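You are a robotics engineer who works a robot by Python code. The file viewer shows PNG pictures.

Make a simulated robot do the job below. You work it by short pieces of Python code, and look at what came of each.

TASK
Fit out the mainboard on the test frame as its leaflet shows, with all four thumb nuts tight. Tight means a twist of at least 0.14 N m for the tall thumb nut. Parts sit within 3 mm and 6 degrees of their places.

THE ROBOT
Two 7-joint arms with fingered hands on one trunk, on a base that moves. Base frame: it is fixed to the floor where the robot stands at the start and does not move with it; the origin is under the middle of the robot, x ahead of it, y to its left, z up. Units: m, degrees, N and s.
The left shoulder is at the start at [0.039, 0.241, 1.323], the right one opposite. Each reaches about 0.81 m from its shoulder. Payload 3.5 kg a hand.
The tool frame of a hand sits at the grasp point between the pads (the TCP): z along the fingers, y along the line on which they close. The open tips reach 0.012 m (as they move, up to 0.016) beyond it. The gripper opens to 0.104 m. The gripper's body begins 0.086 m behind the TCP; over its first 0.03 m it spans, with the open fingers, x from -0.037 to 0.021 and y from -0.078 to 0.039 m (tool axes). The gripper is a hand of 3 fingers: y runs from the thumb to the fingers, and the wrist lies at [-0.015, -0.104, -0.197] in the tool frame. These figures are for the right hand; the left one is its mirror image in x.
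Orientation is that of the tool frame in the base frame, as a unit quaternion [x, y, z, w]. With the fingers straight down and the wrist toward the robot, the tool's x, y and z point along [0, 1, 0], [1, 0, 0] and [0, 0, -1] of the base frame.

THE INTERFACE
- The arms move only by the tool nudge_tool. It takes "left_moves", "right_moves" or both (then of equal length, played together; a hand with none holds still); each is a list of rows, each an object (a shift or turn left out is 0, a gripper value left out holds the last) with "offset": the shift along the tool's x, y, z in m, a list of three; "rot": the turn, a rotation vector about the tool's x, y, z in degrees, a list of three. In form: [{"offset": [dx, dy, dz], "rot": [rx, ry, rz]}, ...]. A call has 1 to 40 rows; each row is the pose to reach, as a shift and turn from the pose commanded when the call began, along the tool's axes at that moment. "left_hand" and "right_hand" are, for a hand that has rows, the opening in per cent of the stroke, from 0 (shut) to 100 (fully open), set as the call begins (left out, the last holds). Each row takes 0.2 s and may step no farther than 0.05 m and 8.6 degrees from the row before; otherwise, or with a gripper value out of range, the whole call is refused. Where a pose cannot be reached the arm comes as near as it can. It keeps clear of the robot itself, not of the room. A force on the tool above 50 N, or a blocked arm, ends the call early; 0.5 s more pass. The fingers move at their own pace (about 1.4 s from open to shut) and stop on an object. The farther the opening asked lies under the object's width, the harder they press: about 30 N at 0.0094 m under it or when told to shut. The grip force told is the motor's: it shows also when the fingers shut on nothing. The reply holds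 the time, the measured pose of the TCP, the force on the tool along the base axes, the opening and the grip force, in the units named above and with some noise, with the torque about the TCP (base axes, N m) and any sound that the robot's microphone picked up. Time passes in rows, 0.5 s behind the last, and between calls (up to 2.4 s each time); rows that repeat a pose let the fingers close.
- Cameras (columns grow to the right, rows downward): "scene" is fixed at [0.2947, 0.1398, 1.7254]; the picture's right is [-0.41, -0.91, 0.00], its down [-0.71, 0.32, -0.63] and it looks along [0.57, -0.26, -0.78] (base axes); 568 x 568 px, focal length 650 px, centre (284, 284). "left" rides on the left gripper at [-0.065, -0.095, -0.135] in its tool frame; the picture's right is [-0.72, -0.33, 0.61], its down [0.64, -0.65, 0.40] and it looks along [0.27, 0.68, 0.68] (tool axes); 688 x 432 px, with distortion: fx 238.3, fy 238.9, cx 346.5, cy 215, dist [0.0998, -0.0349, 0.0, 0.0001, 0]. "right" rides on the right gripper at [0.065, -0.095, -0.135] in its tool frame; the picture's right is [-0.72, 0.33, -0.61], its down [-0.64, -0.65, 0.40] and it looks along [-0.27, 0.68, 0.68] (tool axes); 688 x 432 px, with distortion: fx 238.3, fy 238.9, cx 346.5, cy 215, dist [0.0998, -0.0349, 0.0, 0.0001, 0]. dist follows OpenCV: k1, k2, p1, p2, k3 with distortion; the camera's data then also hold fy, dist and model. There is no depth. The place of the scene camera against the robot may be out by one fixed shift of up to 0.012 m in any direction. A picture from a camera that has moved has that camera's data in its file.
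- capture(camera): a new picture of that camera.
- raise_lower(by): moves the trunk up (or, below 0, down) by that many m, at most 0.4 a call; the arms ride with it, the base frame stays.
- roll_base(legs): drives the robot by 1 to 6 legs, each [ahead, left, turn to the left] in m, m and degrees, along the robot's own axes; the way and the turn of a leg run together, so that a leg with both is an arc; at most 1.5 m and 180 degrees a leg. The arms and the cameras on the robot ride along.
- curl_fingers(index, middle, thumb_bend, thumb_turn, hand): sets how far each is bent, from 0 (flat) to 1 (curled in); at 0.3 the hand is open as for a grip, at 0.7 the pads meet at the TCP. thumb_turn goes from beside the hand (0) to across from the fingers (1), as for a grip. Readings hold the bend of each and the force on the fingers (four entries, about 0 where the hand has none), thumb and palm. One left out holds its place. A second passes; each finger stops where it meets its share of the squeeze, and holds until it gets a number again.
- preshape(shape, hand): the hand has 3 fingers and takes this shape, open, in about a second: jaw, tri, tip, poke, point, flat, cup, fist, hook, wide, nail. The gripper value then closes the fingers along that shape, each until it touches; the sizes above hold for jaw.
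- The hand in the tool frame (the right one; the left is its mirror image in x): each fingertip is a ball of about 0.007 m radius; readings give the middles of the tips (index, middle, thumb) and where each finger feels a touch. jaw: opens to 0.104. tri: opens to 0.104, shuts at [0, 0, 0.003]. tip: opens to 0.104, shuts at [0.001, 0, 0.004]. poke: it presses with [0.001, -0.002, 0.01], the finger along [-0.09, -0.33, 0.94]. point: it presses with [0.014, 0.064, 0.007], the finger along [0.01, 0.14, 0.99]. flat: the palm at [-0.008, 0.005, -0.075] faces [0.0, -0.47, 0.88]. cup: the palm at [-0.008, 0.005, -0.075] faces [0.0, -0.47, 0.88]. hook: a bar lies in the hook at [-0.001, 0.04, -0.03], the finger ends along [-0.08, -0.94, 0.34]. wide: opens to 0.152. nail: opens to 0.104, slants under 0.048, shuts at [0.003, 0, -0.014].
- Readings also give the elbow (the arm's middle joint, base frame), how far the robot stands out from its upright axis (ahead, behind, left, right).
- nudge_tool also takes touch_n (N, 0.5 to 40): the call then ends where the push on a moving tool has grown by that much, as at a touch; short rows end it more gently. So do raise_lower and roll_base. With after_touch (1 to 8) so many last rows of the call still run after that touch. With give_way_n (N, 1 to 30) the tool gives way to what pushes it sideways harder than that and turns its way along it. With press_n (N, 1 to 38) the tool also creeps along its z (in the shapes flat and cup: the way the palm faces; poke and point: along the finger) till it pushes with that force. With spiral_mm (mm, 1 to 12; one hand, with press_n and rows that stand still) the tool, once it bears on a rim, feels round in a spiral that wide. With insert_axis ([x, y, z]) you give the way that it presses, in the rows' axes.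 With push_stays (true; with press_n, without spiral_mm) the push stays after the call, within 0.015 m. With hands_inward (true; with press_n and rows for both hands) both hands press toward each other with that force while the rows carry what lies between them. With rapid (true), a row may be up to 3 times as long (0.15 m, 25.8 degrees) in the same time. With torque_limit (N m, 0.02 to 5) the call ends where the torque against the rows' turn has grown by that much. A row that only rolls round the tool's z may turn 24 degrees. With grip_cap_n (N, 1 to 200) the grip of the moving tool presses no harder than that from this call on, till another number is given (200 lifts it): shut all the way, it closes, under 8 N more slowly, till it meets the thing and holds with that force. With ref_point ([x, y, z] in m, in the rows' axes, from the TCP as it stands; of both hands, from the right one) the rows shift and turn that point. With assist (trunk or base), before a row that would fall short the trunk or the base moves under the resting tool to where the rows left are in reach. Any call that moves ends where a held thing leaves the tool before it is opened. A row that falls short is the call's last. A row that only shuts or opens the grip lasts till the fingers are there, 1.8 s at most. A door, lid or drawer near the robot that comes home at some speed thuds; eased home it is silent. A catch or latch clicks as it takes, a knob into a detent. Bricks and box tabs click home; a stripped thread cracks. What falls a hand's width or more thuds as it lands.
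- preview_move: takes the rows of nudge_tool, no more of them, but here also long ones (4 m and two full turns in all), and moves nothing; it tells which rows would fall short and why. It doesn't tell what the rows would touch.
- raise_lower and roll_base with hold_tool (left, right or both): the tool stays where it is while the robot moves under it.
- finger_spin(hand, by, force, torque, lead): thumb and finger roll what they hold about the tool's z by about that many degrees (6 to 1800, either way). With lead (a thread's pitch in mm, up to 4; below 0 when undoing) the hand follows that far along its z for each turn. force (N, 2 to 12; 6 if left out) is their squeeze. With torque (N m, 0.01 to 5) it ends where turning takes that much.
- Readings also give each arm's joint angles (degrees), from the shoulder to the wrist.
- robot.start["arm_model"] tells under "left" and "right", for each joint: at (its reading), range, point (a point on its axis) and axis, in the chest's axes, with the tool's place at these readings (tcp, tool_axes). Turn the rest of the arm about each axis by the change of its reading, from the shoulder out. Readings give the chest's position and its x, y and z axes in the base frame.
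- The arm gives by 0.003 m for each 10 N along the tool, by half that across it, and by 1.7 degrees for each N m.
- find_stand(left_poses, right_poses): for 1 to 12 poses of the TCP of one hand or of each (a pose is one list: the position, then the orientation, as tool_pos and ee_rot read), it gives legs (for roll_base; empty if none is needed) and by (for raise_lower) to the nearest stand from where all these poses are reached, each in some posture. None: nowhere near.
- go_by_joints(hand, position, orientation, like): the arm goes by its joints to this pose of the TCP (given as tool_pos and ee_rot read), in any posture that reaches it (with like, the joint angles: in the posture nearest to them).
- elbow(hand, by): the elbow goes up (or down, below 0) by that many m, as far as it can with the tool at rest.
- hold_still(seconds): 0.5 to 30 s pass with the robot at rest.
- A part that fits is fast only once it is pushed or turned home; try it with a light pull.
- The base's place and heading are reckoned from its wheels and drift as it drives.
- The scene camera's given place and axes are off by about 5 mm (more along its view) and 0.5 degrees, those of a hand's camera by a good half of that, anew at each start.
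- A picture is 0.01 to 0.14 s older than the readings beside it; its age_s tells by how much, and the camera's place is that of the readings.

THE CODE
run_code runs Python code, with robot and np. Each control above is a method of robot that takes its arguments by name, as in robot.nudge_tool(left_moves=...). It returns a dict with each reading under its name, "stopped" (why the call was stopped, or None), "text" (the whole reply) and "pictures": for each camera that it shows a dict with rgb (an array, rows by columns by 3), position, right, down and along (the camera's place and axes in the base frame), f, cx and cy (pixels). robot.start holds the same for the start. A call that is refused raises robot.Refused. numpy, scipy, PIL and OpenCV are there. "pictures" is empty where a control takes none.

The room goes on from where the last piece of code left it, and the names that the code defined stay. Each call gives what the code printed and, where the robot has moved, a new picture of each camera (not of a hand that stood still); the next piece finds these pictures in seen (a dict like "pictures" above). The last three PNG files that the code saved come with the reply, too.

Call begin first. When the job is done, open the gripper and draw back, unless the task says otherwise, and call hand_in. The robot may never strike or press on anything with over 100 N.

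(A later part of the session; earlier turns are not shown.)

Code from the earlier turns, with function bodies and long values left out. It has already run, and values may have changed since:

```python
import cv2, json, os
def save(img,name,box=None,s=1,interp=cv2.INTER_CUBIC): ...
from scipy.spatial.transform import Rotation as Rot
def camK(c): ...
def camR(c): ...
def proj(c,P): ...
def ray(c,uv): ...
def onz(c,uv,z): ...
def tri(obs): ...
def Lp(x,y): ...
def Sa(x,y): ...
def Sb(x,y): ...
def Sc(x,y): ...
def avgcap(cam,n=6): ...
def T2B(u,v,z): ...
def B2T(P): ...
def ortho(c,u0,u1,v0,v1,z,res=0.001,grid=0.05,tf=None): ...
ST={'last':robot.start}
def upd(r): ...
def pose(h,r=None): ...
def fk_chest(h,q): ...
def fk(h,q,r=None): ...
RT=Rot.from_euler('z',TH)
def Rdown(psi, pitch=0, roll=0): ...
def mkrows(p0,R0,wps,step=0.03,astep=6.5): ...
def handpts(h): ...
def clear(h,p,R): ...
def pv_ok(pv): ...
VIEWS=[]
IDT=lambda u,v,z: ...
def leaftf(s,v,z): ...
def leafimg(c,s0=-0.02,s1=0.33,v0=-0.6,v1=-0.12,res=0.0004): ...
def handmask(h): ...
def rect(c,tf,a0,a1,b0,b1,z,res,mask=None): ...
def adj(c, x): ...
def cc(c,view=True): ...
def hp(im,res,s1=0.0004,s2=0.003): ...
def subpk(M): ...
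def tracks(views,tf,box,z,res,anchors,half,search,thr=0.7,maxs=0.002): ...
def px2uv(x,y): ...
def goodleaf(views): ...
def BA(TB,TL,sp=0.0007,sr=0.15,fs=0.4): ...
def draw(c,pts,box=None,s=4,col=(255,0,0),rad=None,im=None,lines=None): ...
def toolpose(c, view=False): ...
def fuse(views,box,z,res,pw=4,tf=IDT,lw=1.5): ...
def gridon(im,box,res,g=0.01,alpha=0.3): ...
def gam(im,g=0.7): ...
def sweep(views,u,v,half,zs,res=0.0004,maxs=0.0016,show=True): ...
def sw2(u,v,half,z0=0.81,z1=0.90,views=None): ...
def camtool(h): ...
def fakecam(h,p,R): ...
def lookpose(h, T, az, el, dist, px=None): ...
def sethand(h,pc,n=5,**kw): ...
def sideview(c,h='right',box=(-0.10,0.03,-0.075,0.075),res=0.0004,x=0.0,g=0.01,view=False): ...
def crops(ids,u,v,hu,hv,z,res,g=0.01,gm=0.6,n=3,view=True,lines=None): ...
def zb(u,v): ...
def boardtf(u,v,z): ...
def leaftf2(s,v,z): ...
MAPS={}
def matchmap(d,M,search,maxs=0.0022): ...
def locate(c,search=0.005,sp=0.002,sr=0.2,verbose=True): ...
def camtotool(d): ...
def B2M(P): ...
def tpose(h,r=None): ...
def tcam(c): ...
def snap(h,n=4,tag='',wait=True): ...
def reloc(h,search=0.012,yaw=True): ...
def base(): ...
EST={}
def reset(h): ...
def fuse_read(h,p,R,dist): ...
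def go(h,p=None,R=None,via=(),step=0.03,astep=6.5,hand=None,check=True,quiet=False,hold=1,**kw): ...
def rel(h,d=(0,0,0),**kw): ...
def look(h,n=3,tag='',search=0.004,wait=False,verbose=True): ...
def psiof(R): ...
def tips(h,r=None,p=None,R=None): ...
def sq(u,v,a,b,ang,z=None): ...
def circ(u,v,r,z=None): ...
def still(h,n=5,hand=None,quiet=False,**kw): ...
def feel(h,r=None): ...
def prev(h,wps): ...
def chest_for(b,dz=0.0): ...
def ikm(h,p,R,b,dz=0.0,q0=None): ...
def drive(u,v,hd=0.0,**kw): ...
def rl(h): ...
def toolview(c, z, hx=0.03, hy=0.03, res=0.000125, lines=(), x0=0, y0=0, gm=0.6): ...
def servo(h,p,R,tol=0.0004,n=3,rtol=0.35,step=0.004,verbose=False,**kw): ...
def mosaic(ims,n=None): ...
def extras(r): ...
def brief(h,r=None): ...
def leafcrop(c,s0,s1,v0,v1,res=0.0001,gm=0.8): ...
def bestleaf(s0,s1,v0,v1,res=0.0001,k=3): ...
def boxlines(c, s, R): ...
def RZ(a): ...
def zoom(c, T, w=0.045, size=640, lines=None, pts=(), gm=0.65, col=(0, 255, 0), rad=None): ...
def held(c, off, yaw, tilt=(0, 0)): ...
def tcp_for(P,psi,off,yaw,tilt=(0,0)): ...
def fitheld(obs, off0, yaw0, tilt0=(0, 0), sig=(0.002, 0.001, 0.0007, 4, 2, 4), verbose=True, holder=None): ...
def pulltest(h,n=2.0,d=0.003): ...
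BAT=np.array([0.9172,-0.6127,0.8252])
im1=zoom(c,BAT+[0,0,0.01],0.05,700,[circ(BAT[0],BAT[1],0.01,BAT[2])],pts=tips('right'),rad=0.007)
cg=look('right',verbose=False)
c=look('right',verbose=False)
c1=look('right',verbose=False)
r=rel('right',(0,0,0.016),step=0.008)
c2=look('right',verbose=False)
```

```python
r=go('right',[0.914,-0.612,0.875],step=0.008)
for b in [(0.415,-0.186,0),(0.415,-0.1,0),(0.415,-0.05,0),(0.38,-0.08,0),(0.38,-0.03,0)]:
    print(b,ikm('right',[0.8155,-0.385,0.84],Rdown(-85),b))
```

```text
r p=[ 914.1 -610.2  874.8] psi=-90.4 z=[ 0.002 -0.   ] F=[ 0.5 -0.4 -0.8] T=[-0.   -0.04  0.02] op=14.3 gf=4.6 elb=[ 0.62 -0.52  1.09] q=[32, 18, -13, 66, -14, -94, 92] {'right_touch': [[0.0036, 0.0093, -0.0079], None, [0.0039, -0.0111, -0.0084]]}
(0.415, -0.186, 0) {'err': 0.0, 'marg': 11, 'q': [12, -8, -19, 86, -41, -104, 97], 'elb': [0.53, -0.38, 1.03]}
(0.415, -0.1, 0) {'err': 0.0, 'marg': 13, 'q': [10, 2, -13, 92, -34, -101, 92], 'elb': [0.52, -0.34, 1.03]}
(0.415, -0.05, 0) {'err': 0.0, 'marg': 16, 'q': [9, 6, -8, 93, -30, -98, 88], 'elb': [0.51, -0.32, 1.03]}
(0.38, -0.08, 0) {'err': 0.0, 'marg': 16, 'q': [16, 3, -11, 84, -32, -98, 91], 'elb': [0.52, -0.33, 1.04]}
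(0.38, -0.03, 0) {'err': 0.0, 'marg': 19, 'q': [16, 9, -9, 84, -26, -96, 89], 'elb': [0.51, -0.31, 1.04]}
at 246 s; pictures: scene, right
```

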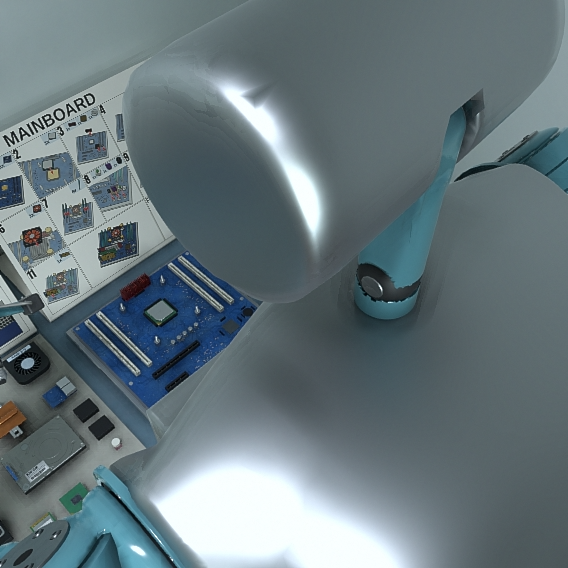

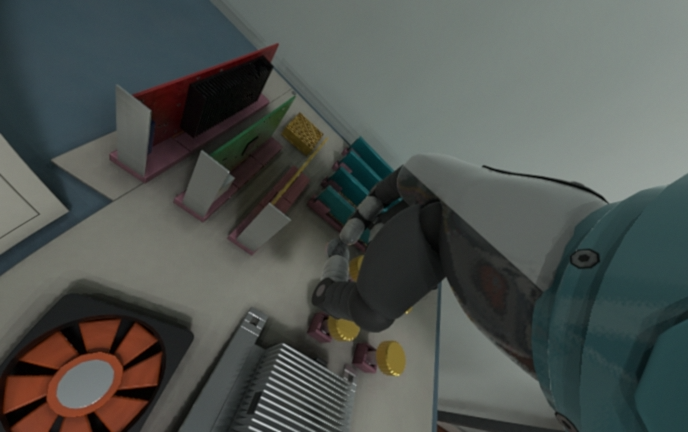

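```python
BS=np.array([0.8190,-0.3840,0.8472])
off=np.array([0.0035,-0.001,-0.0095])
Rb=Rdown(-85)
pt=BS-Rb.apply(off)
r=go('right',pt+[0,0,0.03],Rb,via=[([0.86,-0.50,0.875],Rdown(-88))],step=0.015); feel('right'); c=look('right')
c=servo('right',pt+[0,0,0.007],Rb,tol=0.0006,verbose=True)
P,_=held(c,off,0)
save(mosaic([zoom(c,BS,0.035,700,[circ(P[0],P[1],0.01,P[2]),circ(BS[0],BS[1],0.0085,0.844)]),toolview(c,-0.0095,0.025,0.025,0.00008,lines=[circ(off[1],off[0],0.01)])]),'a.png')
```

```text
r p=[ 816.  -386.4  868.1] psi=-84.9 z=[0.    0.002] F=[0.1 0.7 0.7] T=[0.01 0.01 0.03] op=14.7 gf=5.0 elb=[ 0.55 -0.42  1.04] q=[16, 2, -30, 91, -27, -115, 104] {'right_touch': [[0.0027, 0.0096, -0.0078], None, [0.005, -0.0114, -0.0079]]}
  tips [[3.9, 13.1, -14.0], [-9.6, -2.4, -56.2], [3.0, -15.6, -15.1]] ff [5.1, 0.1, 0.0, 0.0, 5.0, 0.0]
locate 100 r [9, 0] inl 6 med 0.29 dTCP mm [ 1.43 -0.68  0.16] drot [-0.1  -0.05  0.18]
  vis p [ 815.74 -387.33  867.6 ] est err [0.12 1.41 0.32] psi -84.87 [ 0.0012 -0.0019]
locate 101 r [8, 0] inl 5 med 0.31 dTCP mm [ 1.17 -0.97 -1.12] drot [-0.03 -0.03  0.15]
  vis p [ 815.4  -385.46  844.11] est err [0.16 0.23 0.56] psi -84.84 [0.0026 0.0004]
locate 102 r [8, 0] inl 4 med 0.42 dTCP mm [ 1.43 -1.65 -0.31] drot [-0.03  0.    0.11]
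  vis p [ 816.29 -384.82  845.44] est err [-0.66 -0.29 -0.71] psi -84.81 [-0.0077 -0.0001]
locate 103 r [8, 0] inl 5 med 0.38 dTCP mm [ 0.61 -0.04 -0.11] drot [-0.03 -0.05  0.13]
  vis p [ 814.87 -386.07  843.51] est err [0.56 0.77 1.11] psi -85.16 [ 0.0018 -0.0018]
servo 3 p [ 814.87 -386.07  843.51] err [-0.73 -0.77 -1.19] rot [-0.1  -0.1  -0.16] F [-0.6  0.1 -0.7]
at 253 s; pictures: scene, right, a.png
```

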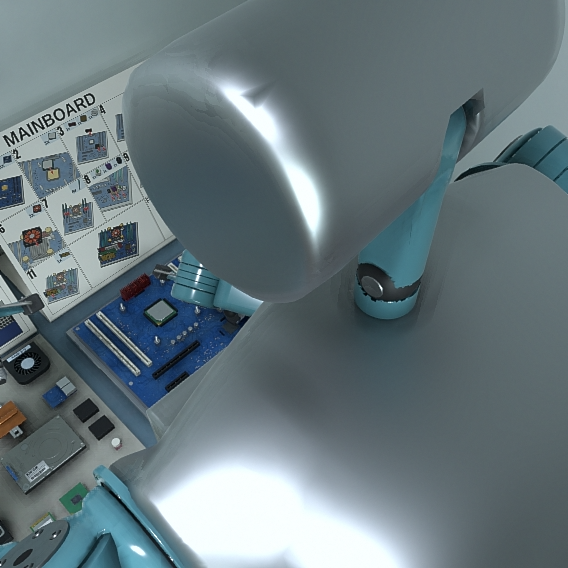

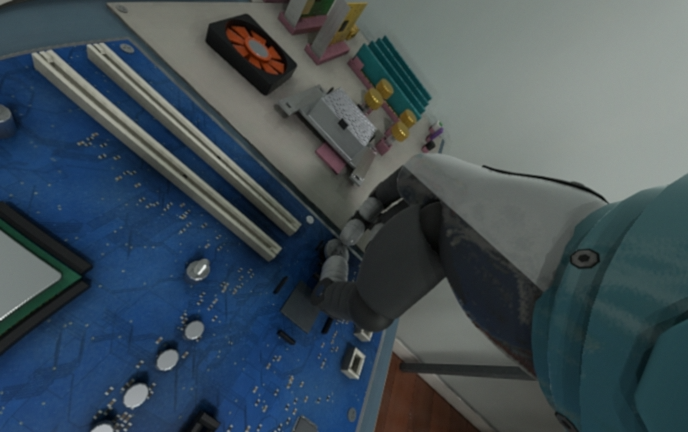

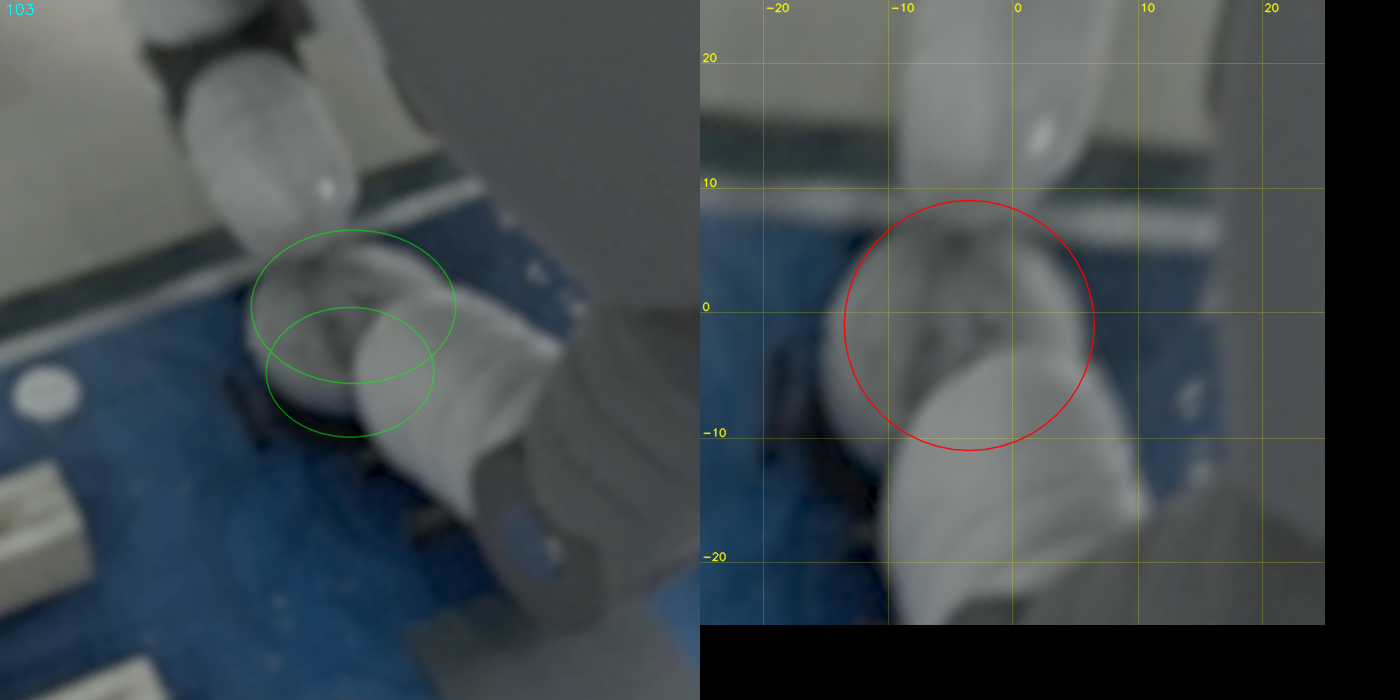

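```python
Mb=MAPS['board']; a0,a1,b0,b1=Mb['box']; res=Mb['res']
flat=np.zeros(Mb['g'].shape,np.uint8)
def fillr(u0,u1,v0,v1,val,m=flat):
    cv2.rectangle(m,(int((b1-v1)/res),int((a1-u1)/res)),(int((b1-v0)/res),int((a1-u0)/res)),val,-1)
fillr(0.754,0.996,-0.401,-0.159,255)
for rr in [(0.846,0.999,-0.212,-0.170),(0.846,0.999,-0.388,-0.346),(0.893,0.947,-0.306,-0.253),(0.972,1.0,-0.312,-0.246),(0.850,0.866,-0.312,-0.248),(0.822,0.838,-0.291,-0.188),(0.79,0.805,-0.24,-0.19),(0.758,0.775,-0.228,-0.19),(0.762,0.783,-0.398,-0.326),(0.7955,0.841,-0.40,-0.32)]: fillr(*rr,0)
for u in(0.8735,0.966):
    for v in(-0.237,-0.322): fillr(u-0.008,u+0.012,v-0.01,v+0.01,0)
er=cv2.erode(flat,np.ones((19,19),np.uint8))
ev=cv2.cornerMinEigenVal(Mb['g'],21,3); ev[er==0]=0
an=[]; e2=ev.copy()
while len(an)<70:
    y,x=np.unravel_index(e2.argmax(),e2.shape)
    if e2[y,x]<ev.max()*0.02: break
    an.append((a1-y*res,b1-x*res)); cv2.circle(e2,(int(x),int(y)),22,0,-1)
an+=[px2uv(0,0)][:0]+[(0.9903,-0.1633),(0.8464,-0.1640),(0.8472,-0.3960),(0.9913,-0.3950),(0.7588,-0.3165)]
Mb['anch']=an; Mb['half']=0.005; Mb['thr']=0.62
im=gam(Mb['rgb']).copy()
for u,v in an: cv2.circle(im,(int((b1-v)/res),int((a1-u)/res)),12,(255,0,0),1)
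save(im,'b.png'); print(len(an))
for i in (100,101,102,103,91,86,72): locate(VIEWS[i],0.004); print('   ',camtotool(cc(VIEWS[i]))[0]*1e3)
```

```text
75
locate 100 r [25, 0] inl 24 med 0.14 dTCP mm [ 1.31 -0.76  0.04] drot [-0.04 -0.12  0.15]
    [ 815.615  -387.4154  867.4778]
locate 101 r [21, 0] inl 21 med 0.15 dTCP mm [ 1.12 -0.99 -1.08] drot [ 0.   -0.04  0.12]
    [ 815.3505 -385.4801  844.1538]
locate 102 r [23, 0] inl 21 med 0.15 dTCP mm [ 1.36 -1.63 -0.26] drot [0.03 0.02 0.06]
    [ 816.2107 -384.7971  845.4797]
locate 103 r [21, 0] inl 21 med 0.16 dTCP mm [ 0.56 -0.13 -0.14] drot [ 0.03 -0.07  0.14]
    [ 814.8212 -386.1602  843.4802]
locate 91 r [16, 51] inl 66 med 0.08 dTCP mm [0.25 0.31 0.24] drot [ 0.02 -0.01  0.34]
    [ 940.0471 -399.9453  930.3338]
locate 86 r [20, 33] inl 53 med 0.14 dTCP mm [0.23 0.45 0.08] drot [-0.01 -0.03  0.05]
    [ 985.9641 -278.9347  857.536 ]
locate 72 r [31, 38] inl 64 med 0.10 dTCP mm [-1.32  0.65  0.06] drot [ 0.01 -0.03 -0.11]
    [ 898.0815 -359.7979  899.5437]
at 253 s; pictures: b.png
```

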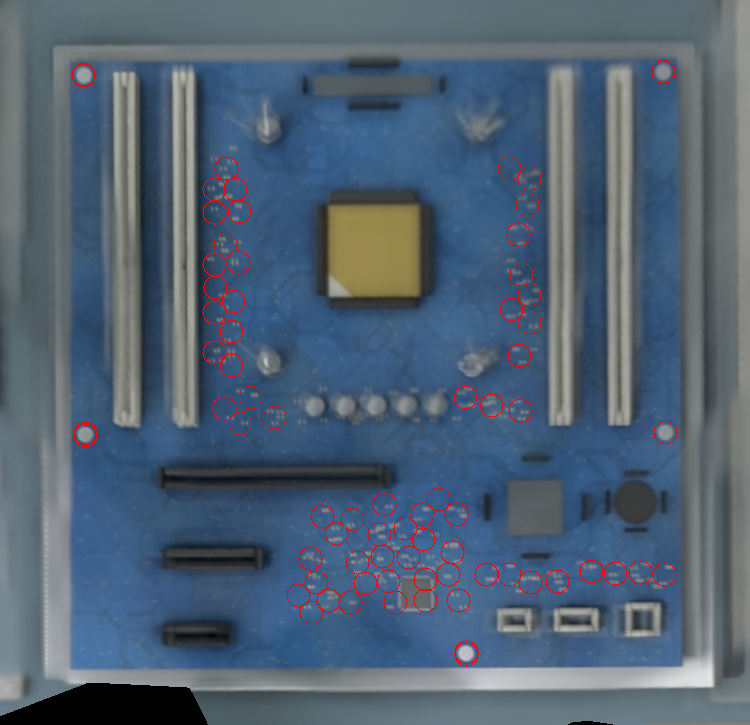

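```python
def servo(h,p,R,tol=0.0005,n=4,rtol=0.5,step=0.004,verbose=False,zw=0.4,**kw):
    p=np.array(p,float)
    for i in range(n):
        p0,R0,_=EST[h]; g=1.0 if np.linalg.norm(p-p0)>0.0025 else 0.6
        ga=1.0 if (R*R0.inv()).magnitude()>0.02 else 0.5
        r=go(h,p0+g*(p-p0),Rot.from_rotvec(ga*(R*R0.inv()).as_rotvec())*R0,step=step,astep=3,quiet=True,**kw)
        c=look(h,verbose=verbose); e=EST[h][0]-p; a=np.degrees((EST[h][1]*R.inv()).as_rotvec())
        if r['stopped'] or (np.linalg.norm(e*[1,1,zw])<tol and np.linalg.norm(a)<rtol): break
    print('servo',i+1,'p',np.round(EST[h][0]*1e3,2),'err',np.round(e*1e3,2),'rot',np.round(a,2),'F',np.round(RT.inv().apply(r[h+'_ft_force']),1))
    return c
off=np.array([0.0038,-0.0013,-0.0095]); pt=BS-Rb.apply(off); print(pt)
c=look('right')
c=servo('right',pt+[0,0,0.006],Rb,tol=0.0005)
r=go('right',pt+[0,0,-0.003],Rb,step=0.0007,touch_n=3.2,hold=0); c=look('right'); feel('right')
P,_=held(c,off,0); print(P*1e3)
save(mosaic([zoom(c,BS,0.03,700,[circ(P[0],P[1],0.01,P[2]),circ(BS[0],BS[1],0.0085,0.844)]),zoom(c,BS,0.03,700)]),'a.png')
```

```text
[ 0.8153 -0.3856  0.8377]
locate 104 r [21, 0] inl 21 med 0.15 dTCP mm [ 0.56 -0.13 -0.14] drot [ 0.03 -0.07  0.14]
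  vis p [ 814.82 -386.16  843.48] est err [0.05 0.09 0.04] psi -85.15 [ 0.0021 -0.0008]
servo 3 p [ 815.79 -385.6   843.54] err [ 0.46  0.03 -0.16] rot [ 0.01 -0.18 -0.12] F [-0.1  0.  -0.1]
r p=[ 814.2 -384.5  839.4] psi=-85.3 z=[0.001 0.004] F=[ 0.2 -0.3  1.3] T=[ 0.03 -0.01 -0.02] op=13.8 gf=5.0 elb=[ 0.55 -0.42  1.04] q=[15, 1, -30, 85, -27, -110, 107] STOP stopped in row 12 (right hand): touch {'right_touch': [[0.0023, 0.0096, -0.0081], None, [0.0034, -0.0128, -0.0082]]}
locate 108 r [21, 0] inl 21 med 0.14 dTCP mm [ 0.48 -0.77 -0.56] drot [ 0.11 -0.01  0.13]
  vis p [ 814.75 -385.29  838.91] est err [-0.59  0.78  0.47] psi -85.12 [0.0029 0.0011]
  tips [[3.5, 13.1, -14.1], [-10.5, -3.4, -56.2], [3.8, -16.3, -14.7]] ff [4.8, 0.0, 0.1, 0.1, 5.6, 0.0]
[ 818.4019 -383.6829  848.4245]
at 258 s; pictures: scene, right, a.png
```

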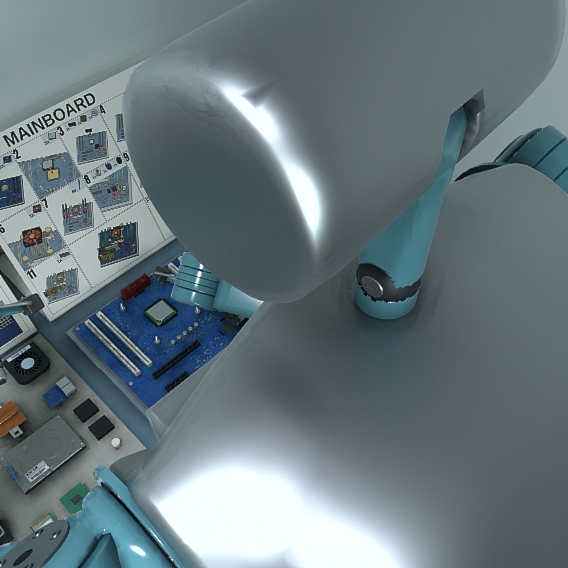

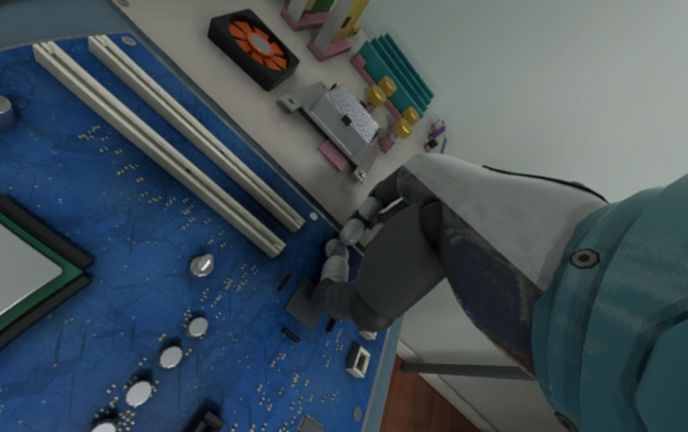

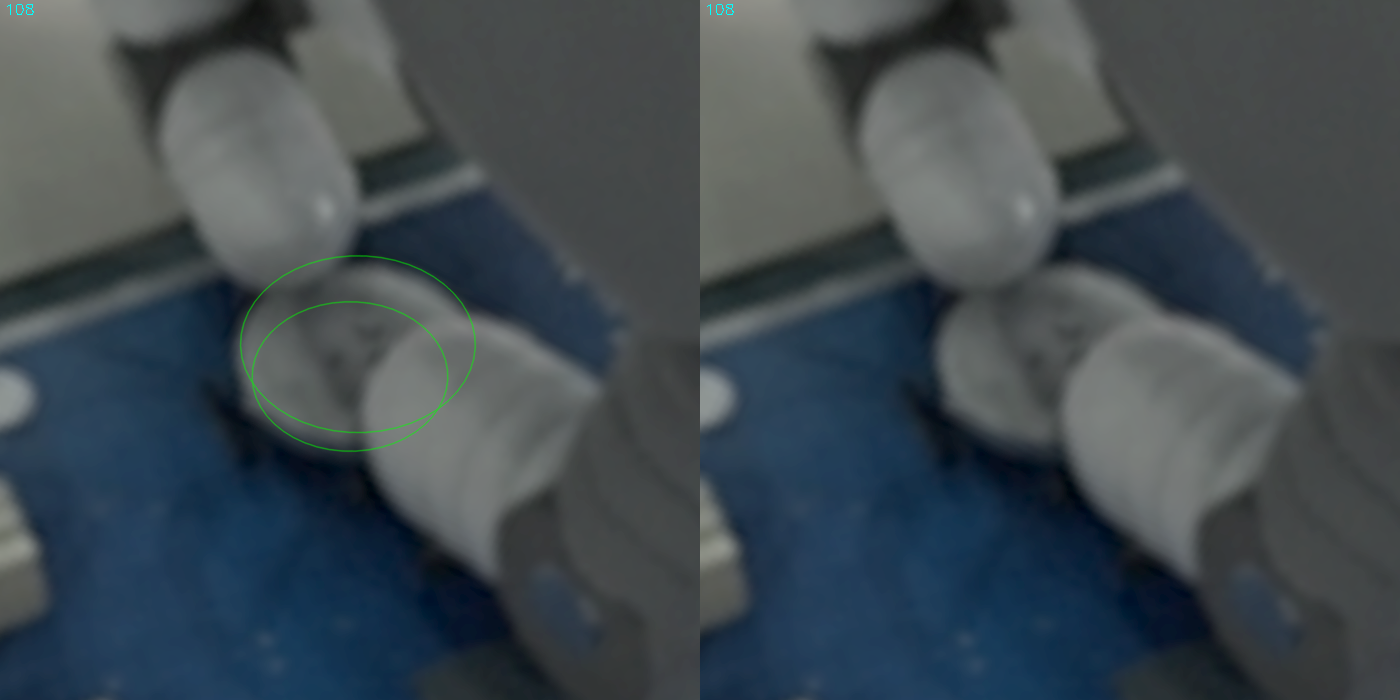

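```python
r=still('right',5,hand=22)
r=rel('right',(0,0,0.03),step=0.008); c=look('right')
save(mosaic([zoom(c,BS,0.025,700,[circ(BS[0],BS[1],0.01,0.847)]),zoom(c,BS,0.025,700)]),'a.png')
```

```text
r p=[ 814.7 -383.   840.6] psi=-85.3 z=[0.001 0.006] F=[-0.4  1.2  2. ] T=[0.02 0.   0.  ] op=22.2 gf=0.0 elb=[ 0.55 -0.42  1.04] q=[16, 1, -30, 85, -27, -110, 107] {'right_touch': [None, None, [0.0017, -0.0199, -0.0068]]} meanF=[-0.2 -0.1  1.7]
  tips [[3.3, 17.6, -12.6], [-9.2, -3.1, -57.6], [1.6, -20.2, -13.8]] ff [0.0, 0.0, 0.0, 0.1, 2.1, 0.0]
r p=[ 814.9 -385.2  869.5] psi=-85.3 z=[0.001 0.004] F=[ 0.1 -0.9  0.9] T=[-0.   -0.03  0.01] op=22.4 gf=0.0 elb=[ 0.55 -0.42  1.03] q=[16, 1, -30, 91, -28, -115, 103]
locate 109 r [25, 0] inl 24 med 0.14 dTCP mm [ 0.55 -0.2   0.19] drot [ 0.02 -0.07  0.13]
  vis p [ 815.23 -386.11  868.65] est err [-0.46  0.83  0.31] psi -85.15 [ 0.0016 -0.0011]
at 261 s; pictures: scene, right, a.png
```

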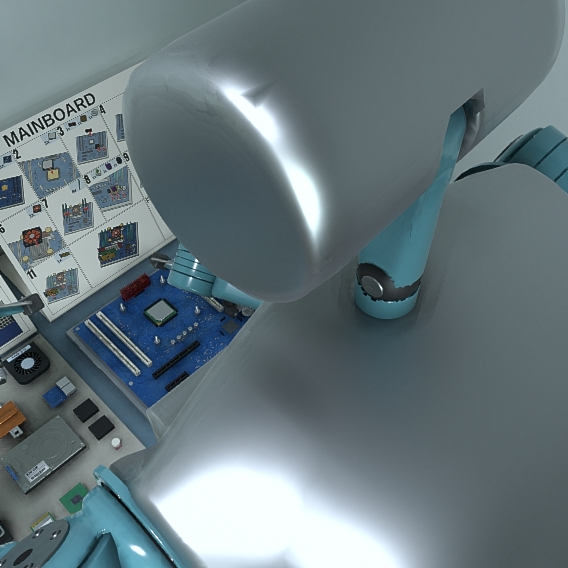

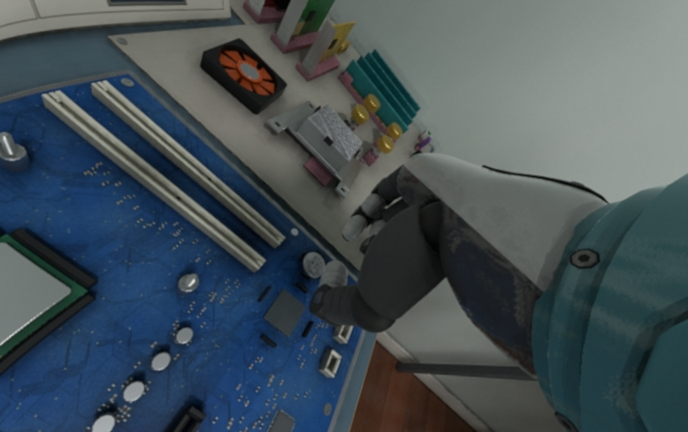

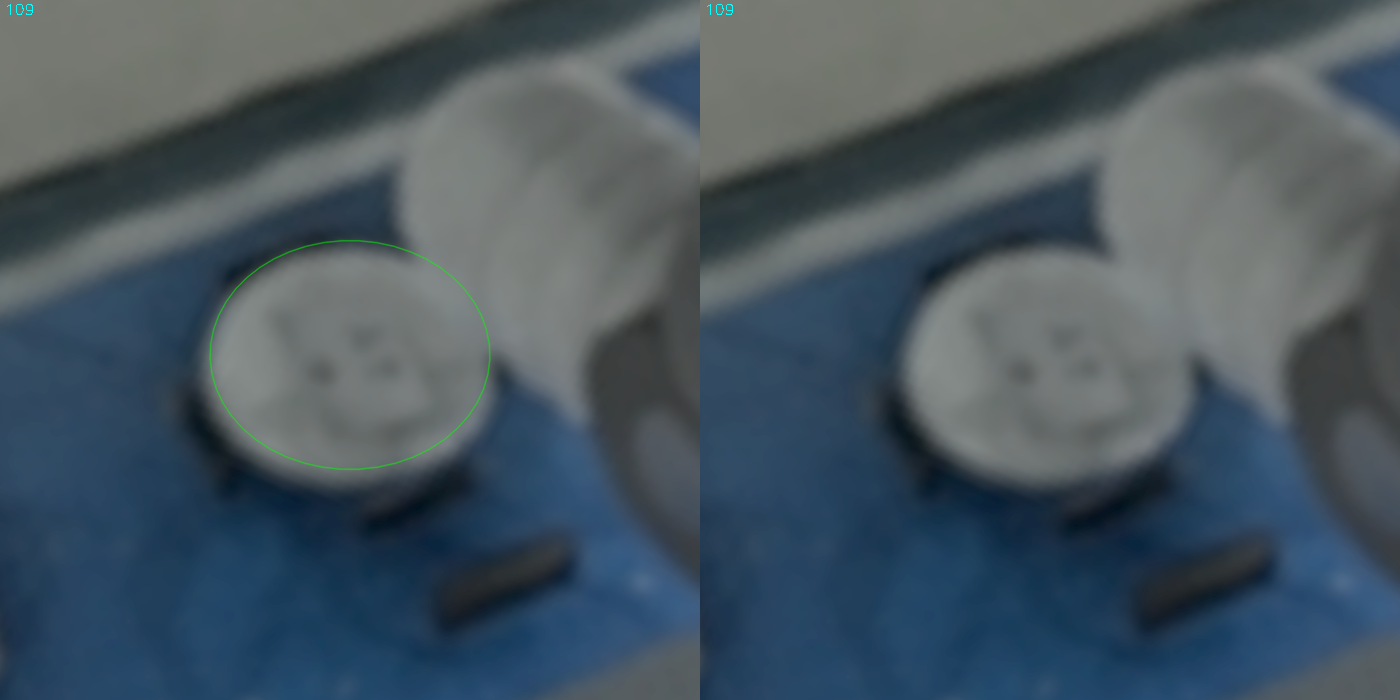

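```python
r=go('right',[0.818,-0.384,0.885],Rdown(-40),step=0.015)
r=upd(robot.preshape(shape='poke',hand='right')); print(brief('right',r)); feel('right')
tipoff=np.array([0.001,-0.002,0.010]); Rk=Rdown(-40)
c=look('right')
c=servo('right',BS+[0,0,0.007]-Rk.apply(tipoff),Rk,tol=0.001)
im=zoom(c,BS+[0,0,0.01],0.04,600,pts=tips('right'),rad=0.007)
r=go('right',BS+[0,0,-0.005]-Rk.apply(tipoff),Rk,step=0.001,touch_n=8,hold=0); c=look('right'); feel('right')
save(mosaic([im,zoom(c,BS+[0,0,0.01],0.04,600)]),'a.png')
```

```text
r p=[ 816.  -382.7  884.7] psi=-39.6 z=[-0.008 -0.   ] F=[ 0.6 -0.2  0. ] T=[ 0.05 -0.02  0.01] op=22.4 gf=0.0 elb=[ 0.52 -0.51  1.04] q=[11, 19, -38, 110, -15, -97, 75]
r p=[ 816.1 -382.7  884.9] psi=-39.6 z=[-0.004  0.001] F=[ 0.3 -0.1 -0.6] T=[ 0.01 -0.   -0.02] op=0.1 gf=0.1 elb=[ 0.52 -0.51  1.04] q=[11, 19, -38, 110, -15, -97, 75]
  tips [[2.1, 7.3, 5.0], [-8.6, -3.5, -41.9], [9.9, 1.0, -39.6]] ff [0.0, 0.0, 0.0, 0.0, 0.1, 0.0]
locate 110 r [53, 19] inl 68 med 0.14 dTCP mm [ 2.24 -0.52 -1.52] drot [-0.03 -0.1   0.03]
  vis p [ 819.54 -382.9   884.91] est err [-2.09 -0.75  0.  ] psi -39.66 [-0.0031  0.    ]
servo 2 p [ 819.8  -386.33  865.03] err [-0.09 -0.28  0.83] rot [ 0.21 -0.01  0.03] F [-0.4 -0.4  0.3]
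r p=[ 818.4 -385.7  856.9] psi=-40.0 z=[-0.003  0.005] F=[0.9 0.2 0.4] T=[ 0.04 -0.01  0.  ] op=0.1 gf=0.1 elb=[ 0.51 -0.51  1.04] q=[10, 18, -38, 105, -16, -92, 77] STOP stopped in row 13 (right hand): touch {'right_touch': [[0.0047, 0.0041, 0.0113], None, None], 'heard': 'snap'}
locate 113 r [45, 11] inl 53 med 0.13 dTCP mm [ 1.87  0.31 -0.52] drot [ 0.01 -0.04  0.06]
  vis p [ 819.66 -386.47  856.73] est err [-1.26  0.73  0.16] psi -39.99 [0.0003 0.0027]
  tips [[2.2, -0.2, 2.5], [-9.0, -4.8, -47.2], [6.2, -3.3, -40.5]] ff [0.5, 0.0, 0.1, 0.0, 0.0, 0.0]
at 271 s; pictures: scene, right, a.png
```

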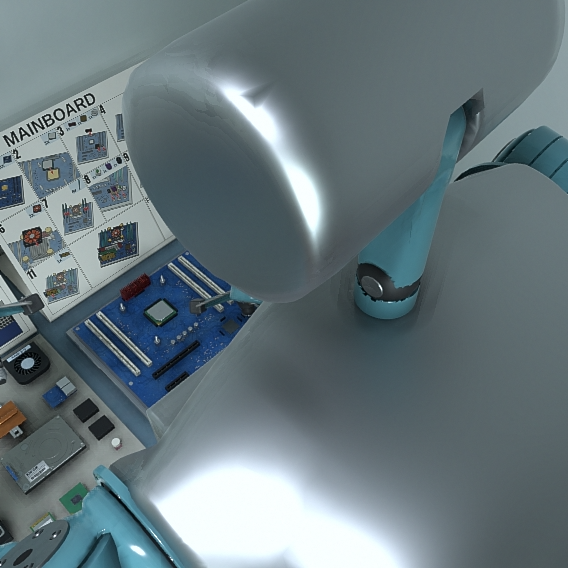

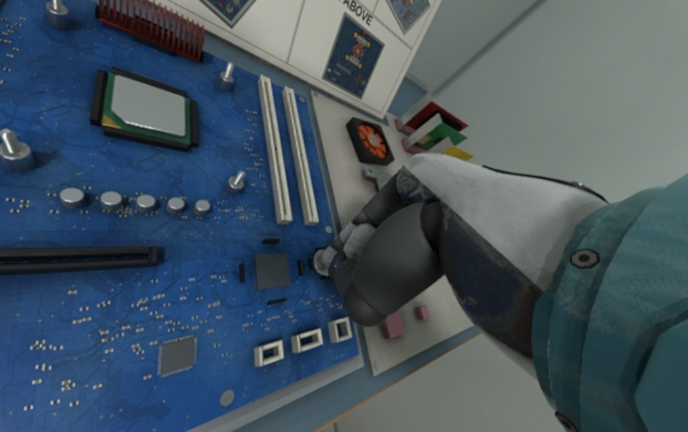

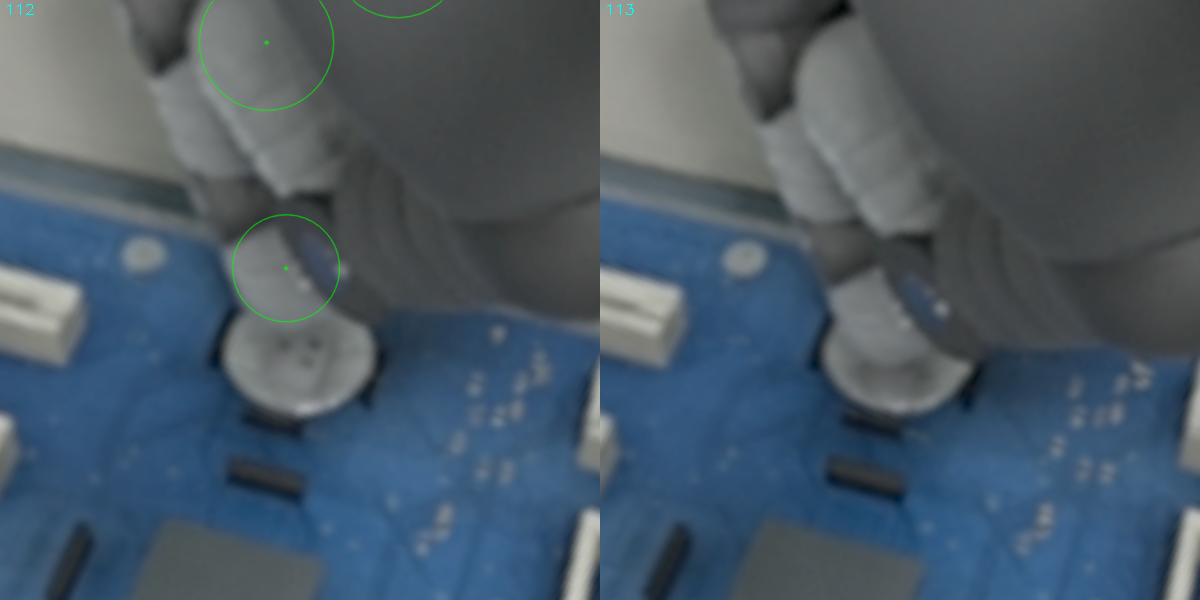

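```python
r=rel('right',(0,0,0.05),step=0.015)
r=upd(robot.preshape(shape='jaw',hand='right'))
T=np.array([1.01,-0.69,0.85])
save(mosaic([zoom(VIEWS[i],T,0.11,700) for i in (19,20,93,16)],2),'a.png')
```

```text
r p=[ 818.1 -385.1  908.2] psi=-40.0 z=[-0.003  0.005] F=[-0.5 -0.5  0.7] T=[-0.03 -0.03  0.01] op=0.1 gf=0.1 elb=[ 0.52 -0.51  1.04] q=[12, 18, -36, 114, -15, -101, 73]
at 273 s; pictures: scene, right, a.png
```

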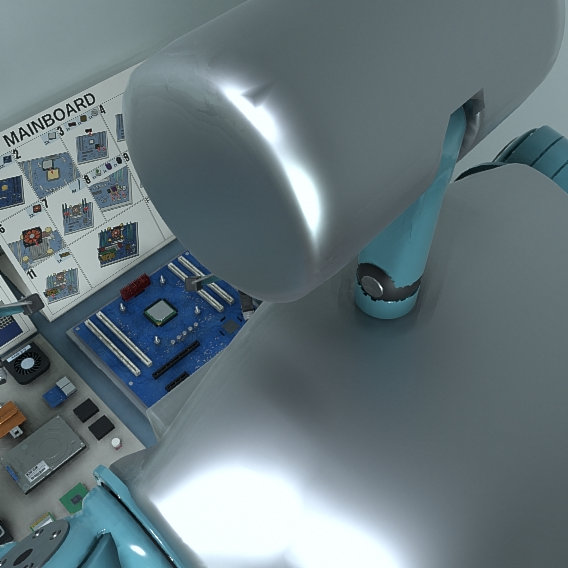

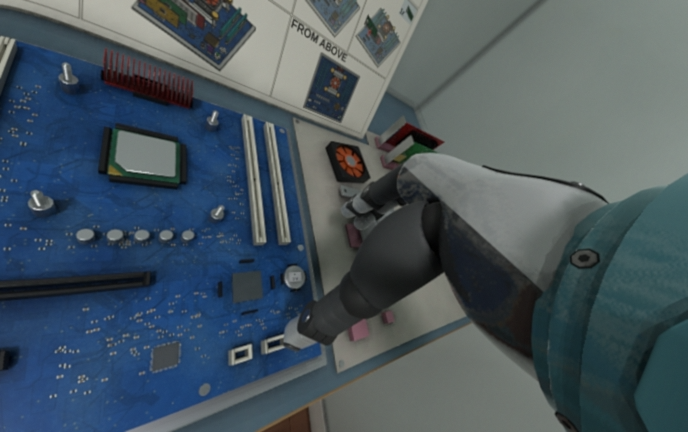

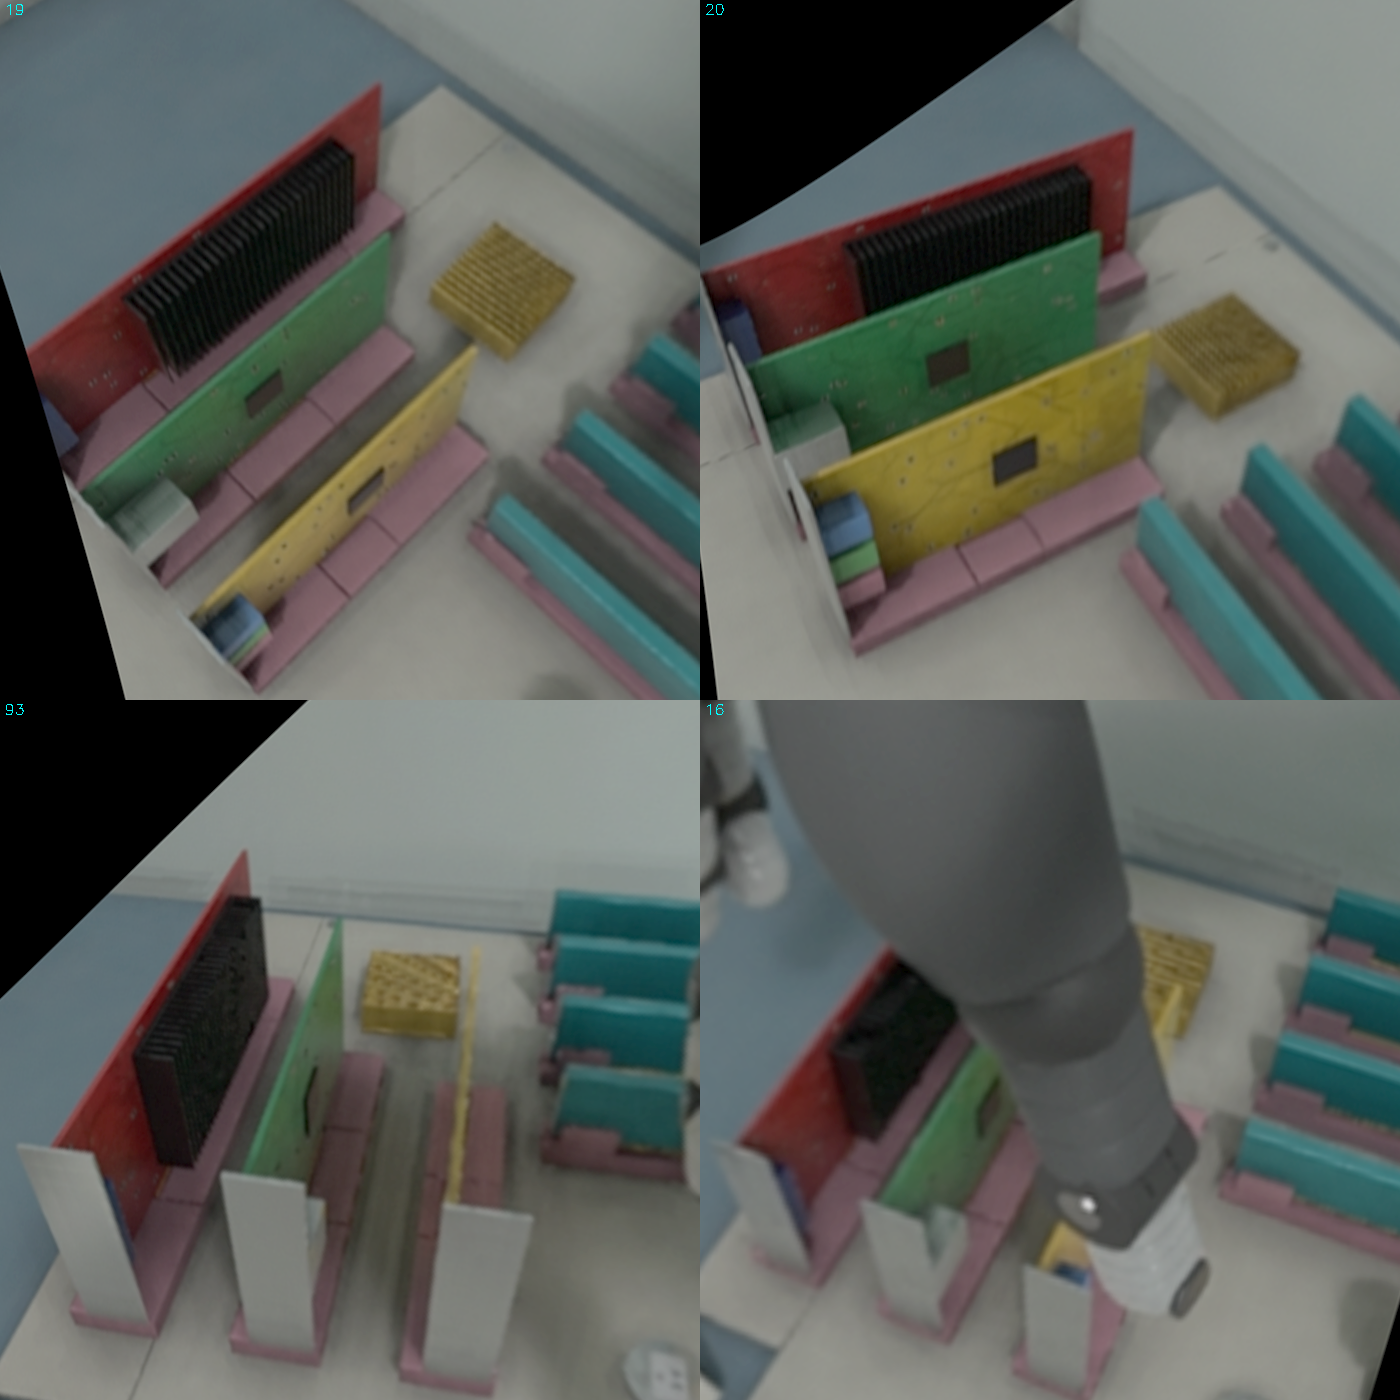

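```python
def tz(*obs):
    P,e=tri([(ST['vc'][i],np.array(px,float)) for i,px in obs]); return np.round(P*1e3,1),round(float(np.abs(e).max()),1)
print('red TR',tz((19,(380,85)),(20,(433,129)),(93,(245,150))))
print('green TR',tz((19,(388,233)),(20,(399,232)),(93,(339,218))))
print('yel TR',tz((19,(474,346)),(20,(451,332)),(93,(476,246))))
print('yel TL',tz((19,(196,617)),(20,(104,482)),(93,(452,503))))
print('green TL',tz((19,(85,495)),(20,(48,368)),(93,(247,474))))
print('red TL',tz((93,(57,443)),(16,(42,443))))
print('yel brk near top',tz((93,(532,515)),(20,(128,552)),(16,(392,590))))
print('yel brk far top',tz((93,(442,505)),(20,(84,458)),(16,(326,566))))
print('red brk far top',tz((93,(17,445)),(16,(13,439))))
print('red hs TR near',tz((19,(353,157)),(20,(391,177)),(93,(261,199))))
print('red hs TL near',tz((19,(148,318)),(20,(163,258)),(93,(168,355))))
print('yel holder R near',tz((19,(488,455)),(20,(461,486)),(93,(506,385))))
print('red holder R near',tz((19,(404,215)),(20,(446,275)),(93,(293,280))))
print('chip far right',tz((19,(496,223)),(20,(532,294)),(93,(372,252))))
print('chip near right',tz((19,(574,280)),(20,(599,353)),(93,(460,255))))
print('chip near left',tz((19,(507,343)),(20,(517,399)),(93,(456,311))))
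print('chip far left',tz((19,(432,285)),(93,(361,306))))
```

```text
red TR (array([1058.7, -751.1,  883.7]), 2.0)
green TR (array([1017.1, -711.9,  883.7]), 2.2)
yel TR (array([ 974.7, -702. ,  884.1]), 3.2)
yel TL (array([ 972.9, -603.7,  887. ]), 12.3)
green TL (array([1013.3, -603. ,  888.2]), 9.7)
red TL (array([1051.5, -601.3,  894. ]), 1.2)
yel brk near top (array([ 958.4, -604.2,  883.6]), 26.7)
yel brk far top (array([ 975.9, -600.5,  892.3]), 3.9)
red brk far top (array([1058.6, -599.3,  894.2]), 2.1)
red hs TR near (array([1046.8, -727.2,  879.2]), 1.8)
red hs TL near (array([1048.1, -646.8,  877.9]), 3.3)
yel holder R near (array([ 959. , -700.1,  833.2]), 2.6)
red holder R near (array([1043.6, -751. ,  829.1]), 2.3)
chip far right (array([1014.8, -768.4,  834.9]), 2.6)
chip near right (array([ 979.2, -768.4,  837.2]), 3.3)
chip near left (array([ 978.8, -734.4,  834.7]), 5.3)
chip far left (array([1013.7, -734.3,  833.6]), 0.2)
at 273 s; pictures: none, as the robot has not moved
```

```python
reset('left'); print(brief('left'))
r=go('left',[0.82,0.06,1.04],Rdown(-95))
c=snap('left',2); a=gam(c['rgb'])
r=go('right',[0.86,-0.45,1.02],Rdown(-30),hand=43)
r=upd(robot.raise_lower(by=-0.05)); print(r['stopped'],r['chest position'],r['chest axes'],r['stands out'],r['trunk travel left (down, up)']); reset('left'); reset('right'); print(brief('left'));print(brief('right'))
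c=snap('left',2); save(mosaic([a,gam(c['rgb'])]),'a.png')
```

```text
l p=[ 920.5  -27.5 1019.2] psi=-10.1 z=[ 0.004 -0.002] F=[-0.7 -0.6 -0.8] T=[-0.03 -0.01  0.01] op=103.5 gf=0.0 elb=[0.64 0.21 1.15] q=[45, 35, -49, 109, 31, -80, 42]
l p=[ 819.2   62.4 1040.3] psi=-95.0 z=[ 0.002 -0.   ] F=[-0.2  0.5 -0.9] T=[ 0.02  0.02 -0.01] op=103.5 gf=0.1 elb=[0.6  0.3  1.21] q=[47, 56, -44, 101, 100, -80, -61]
r p=[ 857.9 -448.4 1020.3] psi=-30.1 z=[-0.009 -0.003] F=[-0.5 -0.3 -0.6] T=[0.01 0.02 0.01] op=45.0 gf=0.1 elb=[ 0.58 -0.56  1.08] q=[22, 27, -24, 123, 3, -108, 55]
None [0.4823, -0.0231, 1.2746] [[0.9362, 0.3425, -0.0787], [-0.3436, 0.9391, 0.0001], [0.0739, 0.0269, 0.9969]] [0.498, 0.24, 0.549, 0.37] [-0.369, 0.385]
l p=[819.9  61.8 990.8] psi=-94.9 z=[-0.003 -0.003] F=[-0.5 -0.2  0.3] T=[0.   0.03 0.  ] op=103.5 gf=0.1 elb=[0.6  0.28 1.13] q=[40, 53, -33, 103, 95, -86, -60]
r p=[ 859.1 -449.3  970.3] psi=-30.1 z=[-0.008 -0.003] F=[-0.1  0.3  0.1] T=[-0.01  0.    0.  ] op=45.0 gf=0.1 elb=[ 0.56 -0.5   1.  ] q=[18, 14, -13, 125, -8, -108, 39]
at 281 s; pictures: scene, right, left, a.png
```

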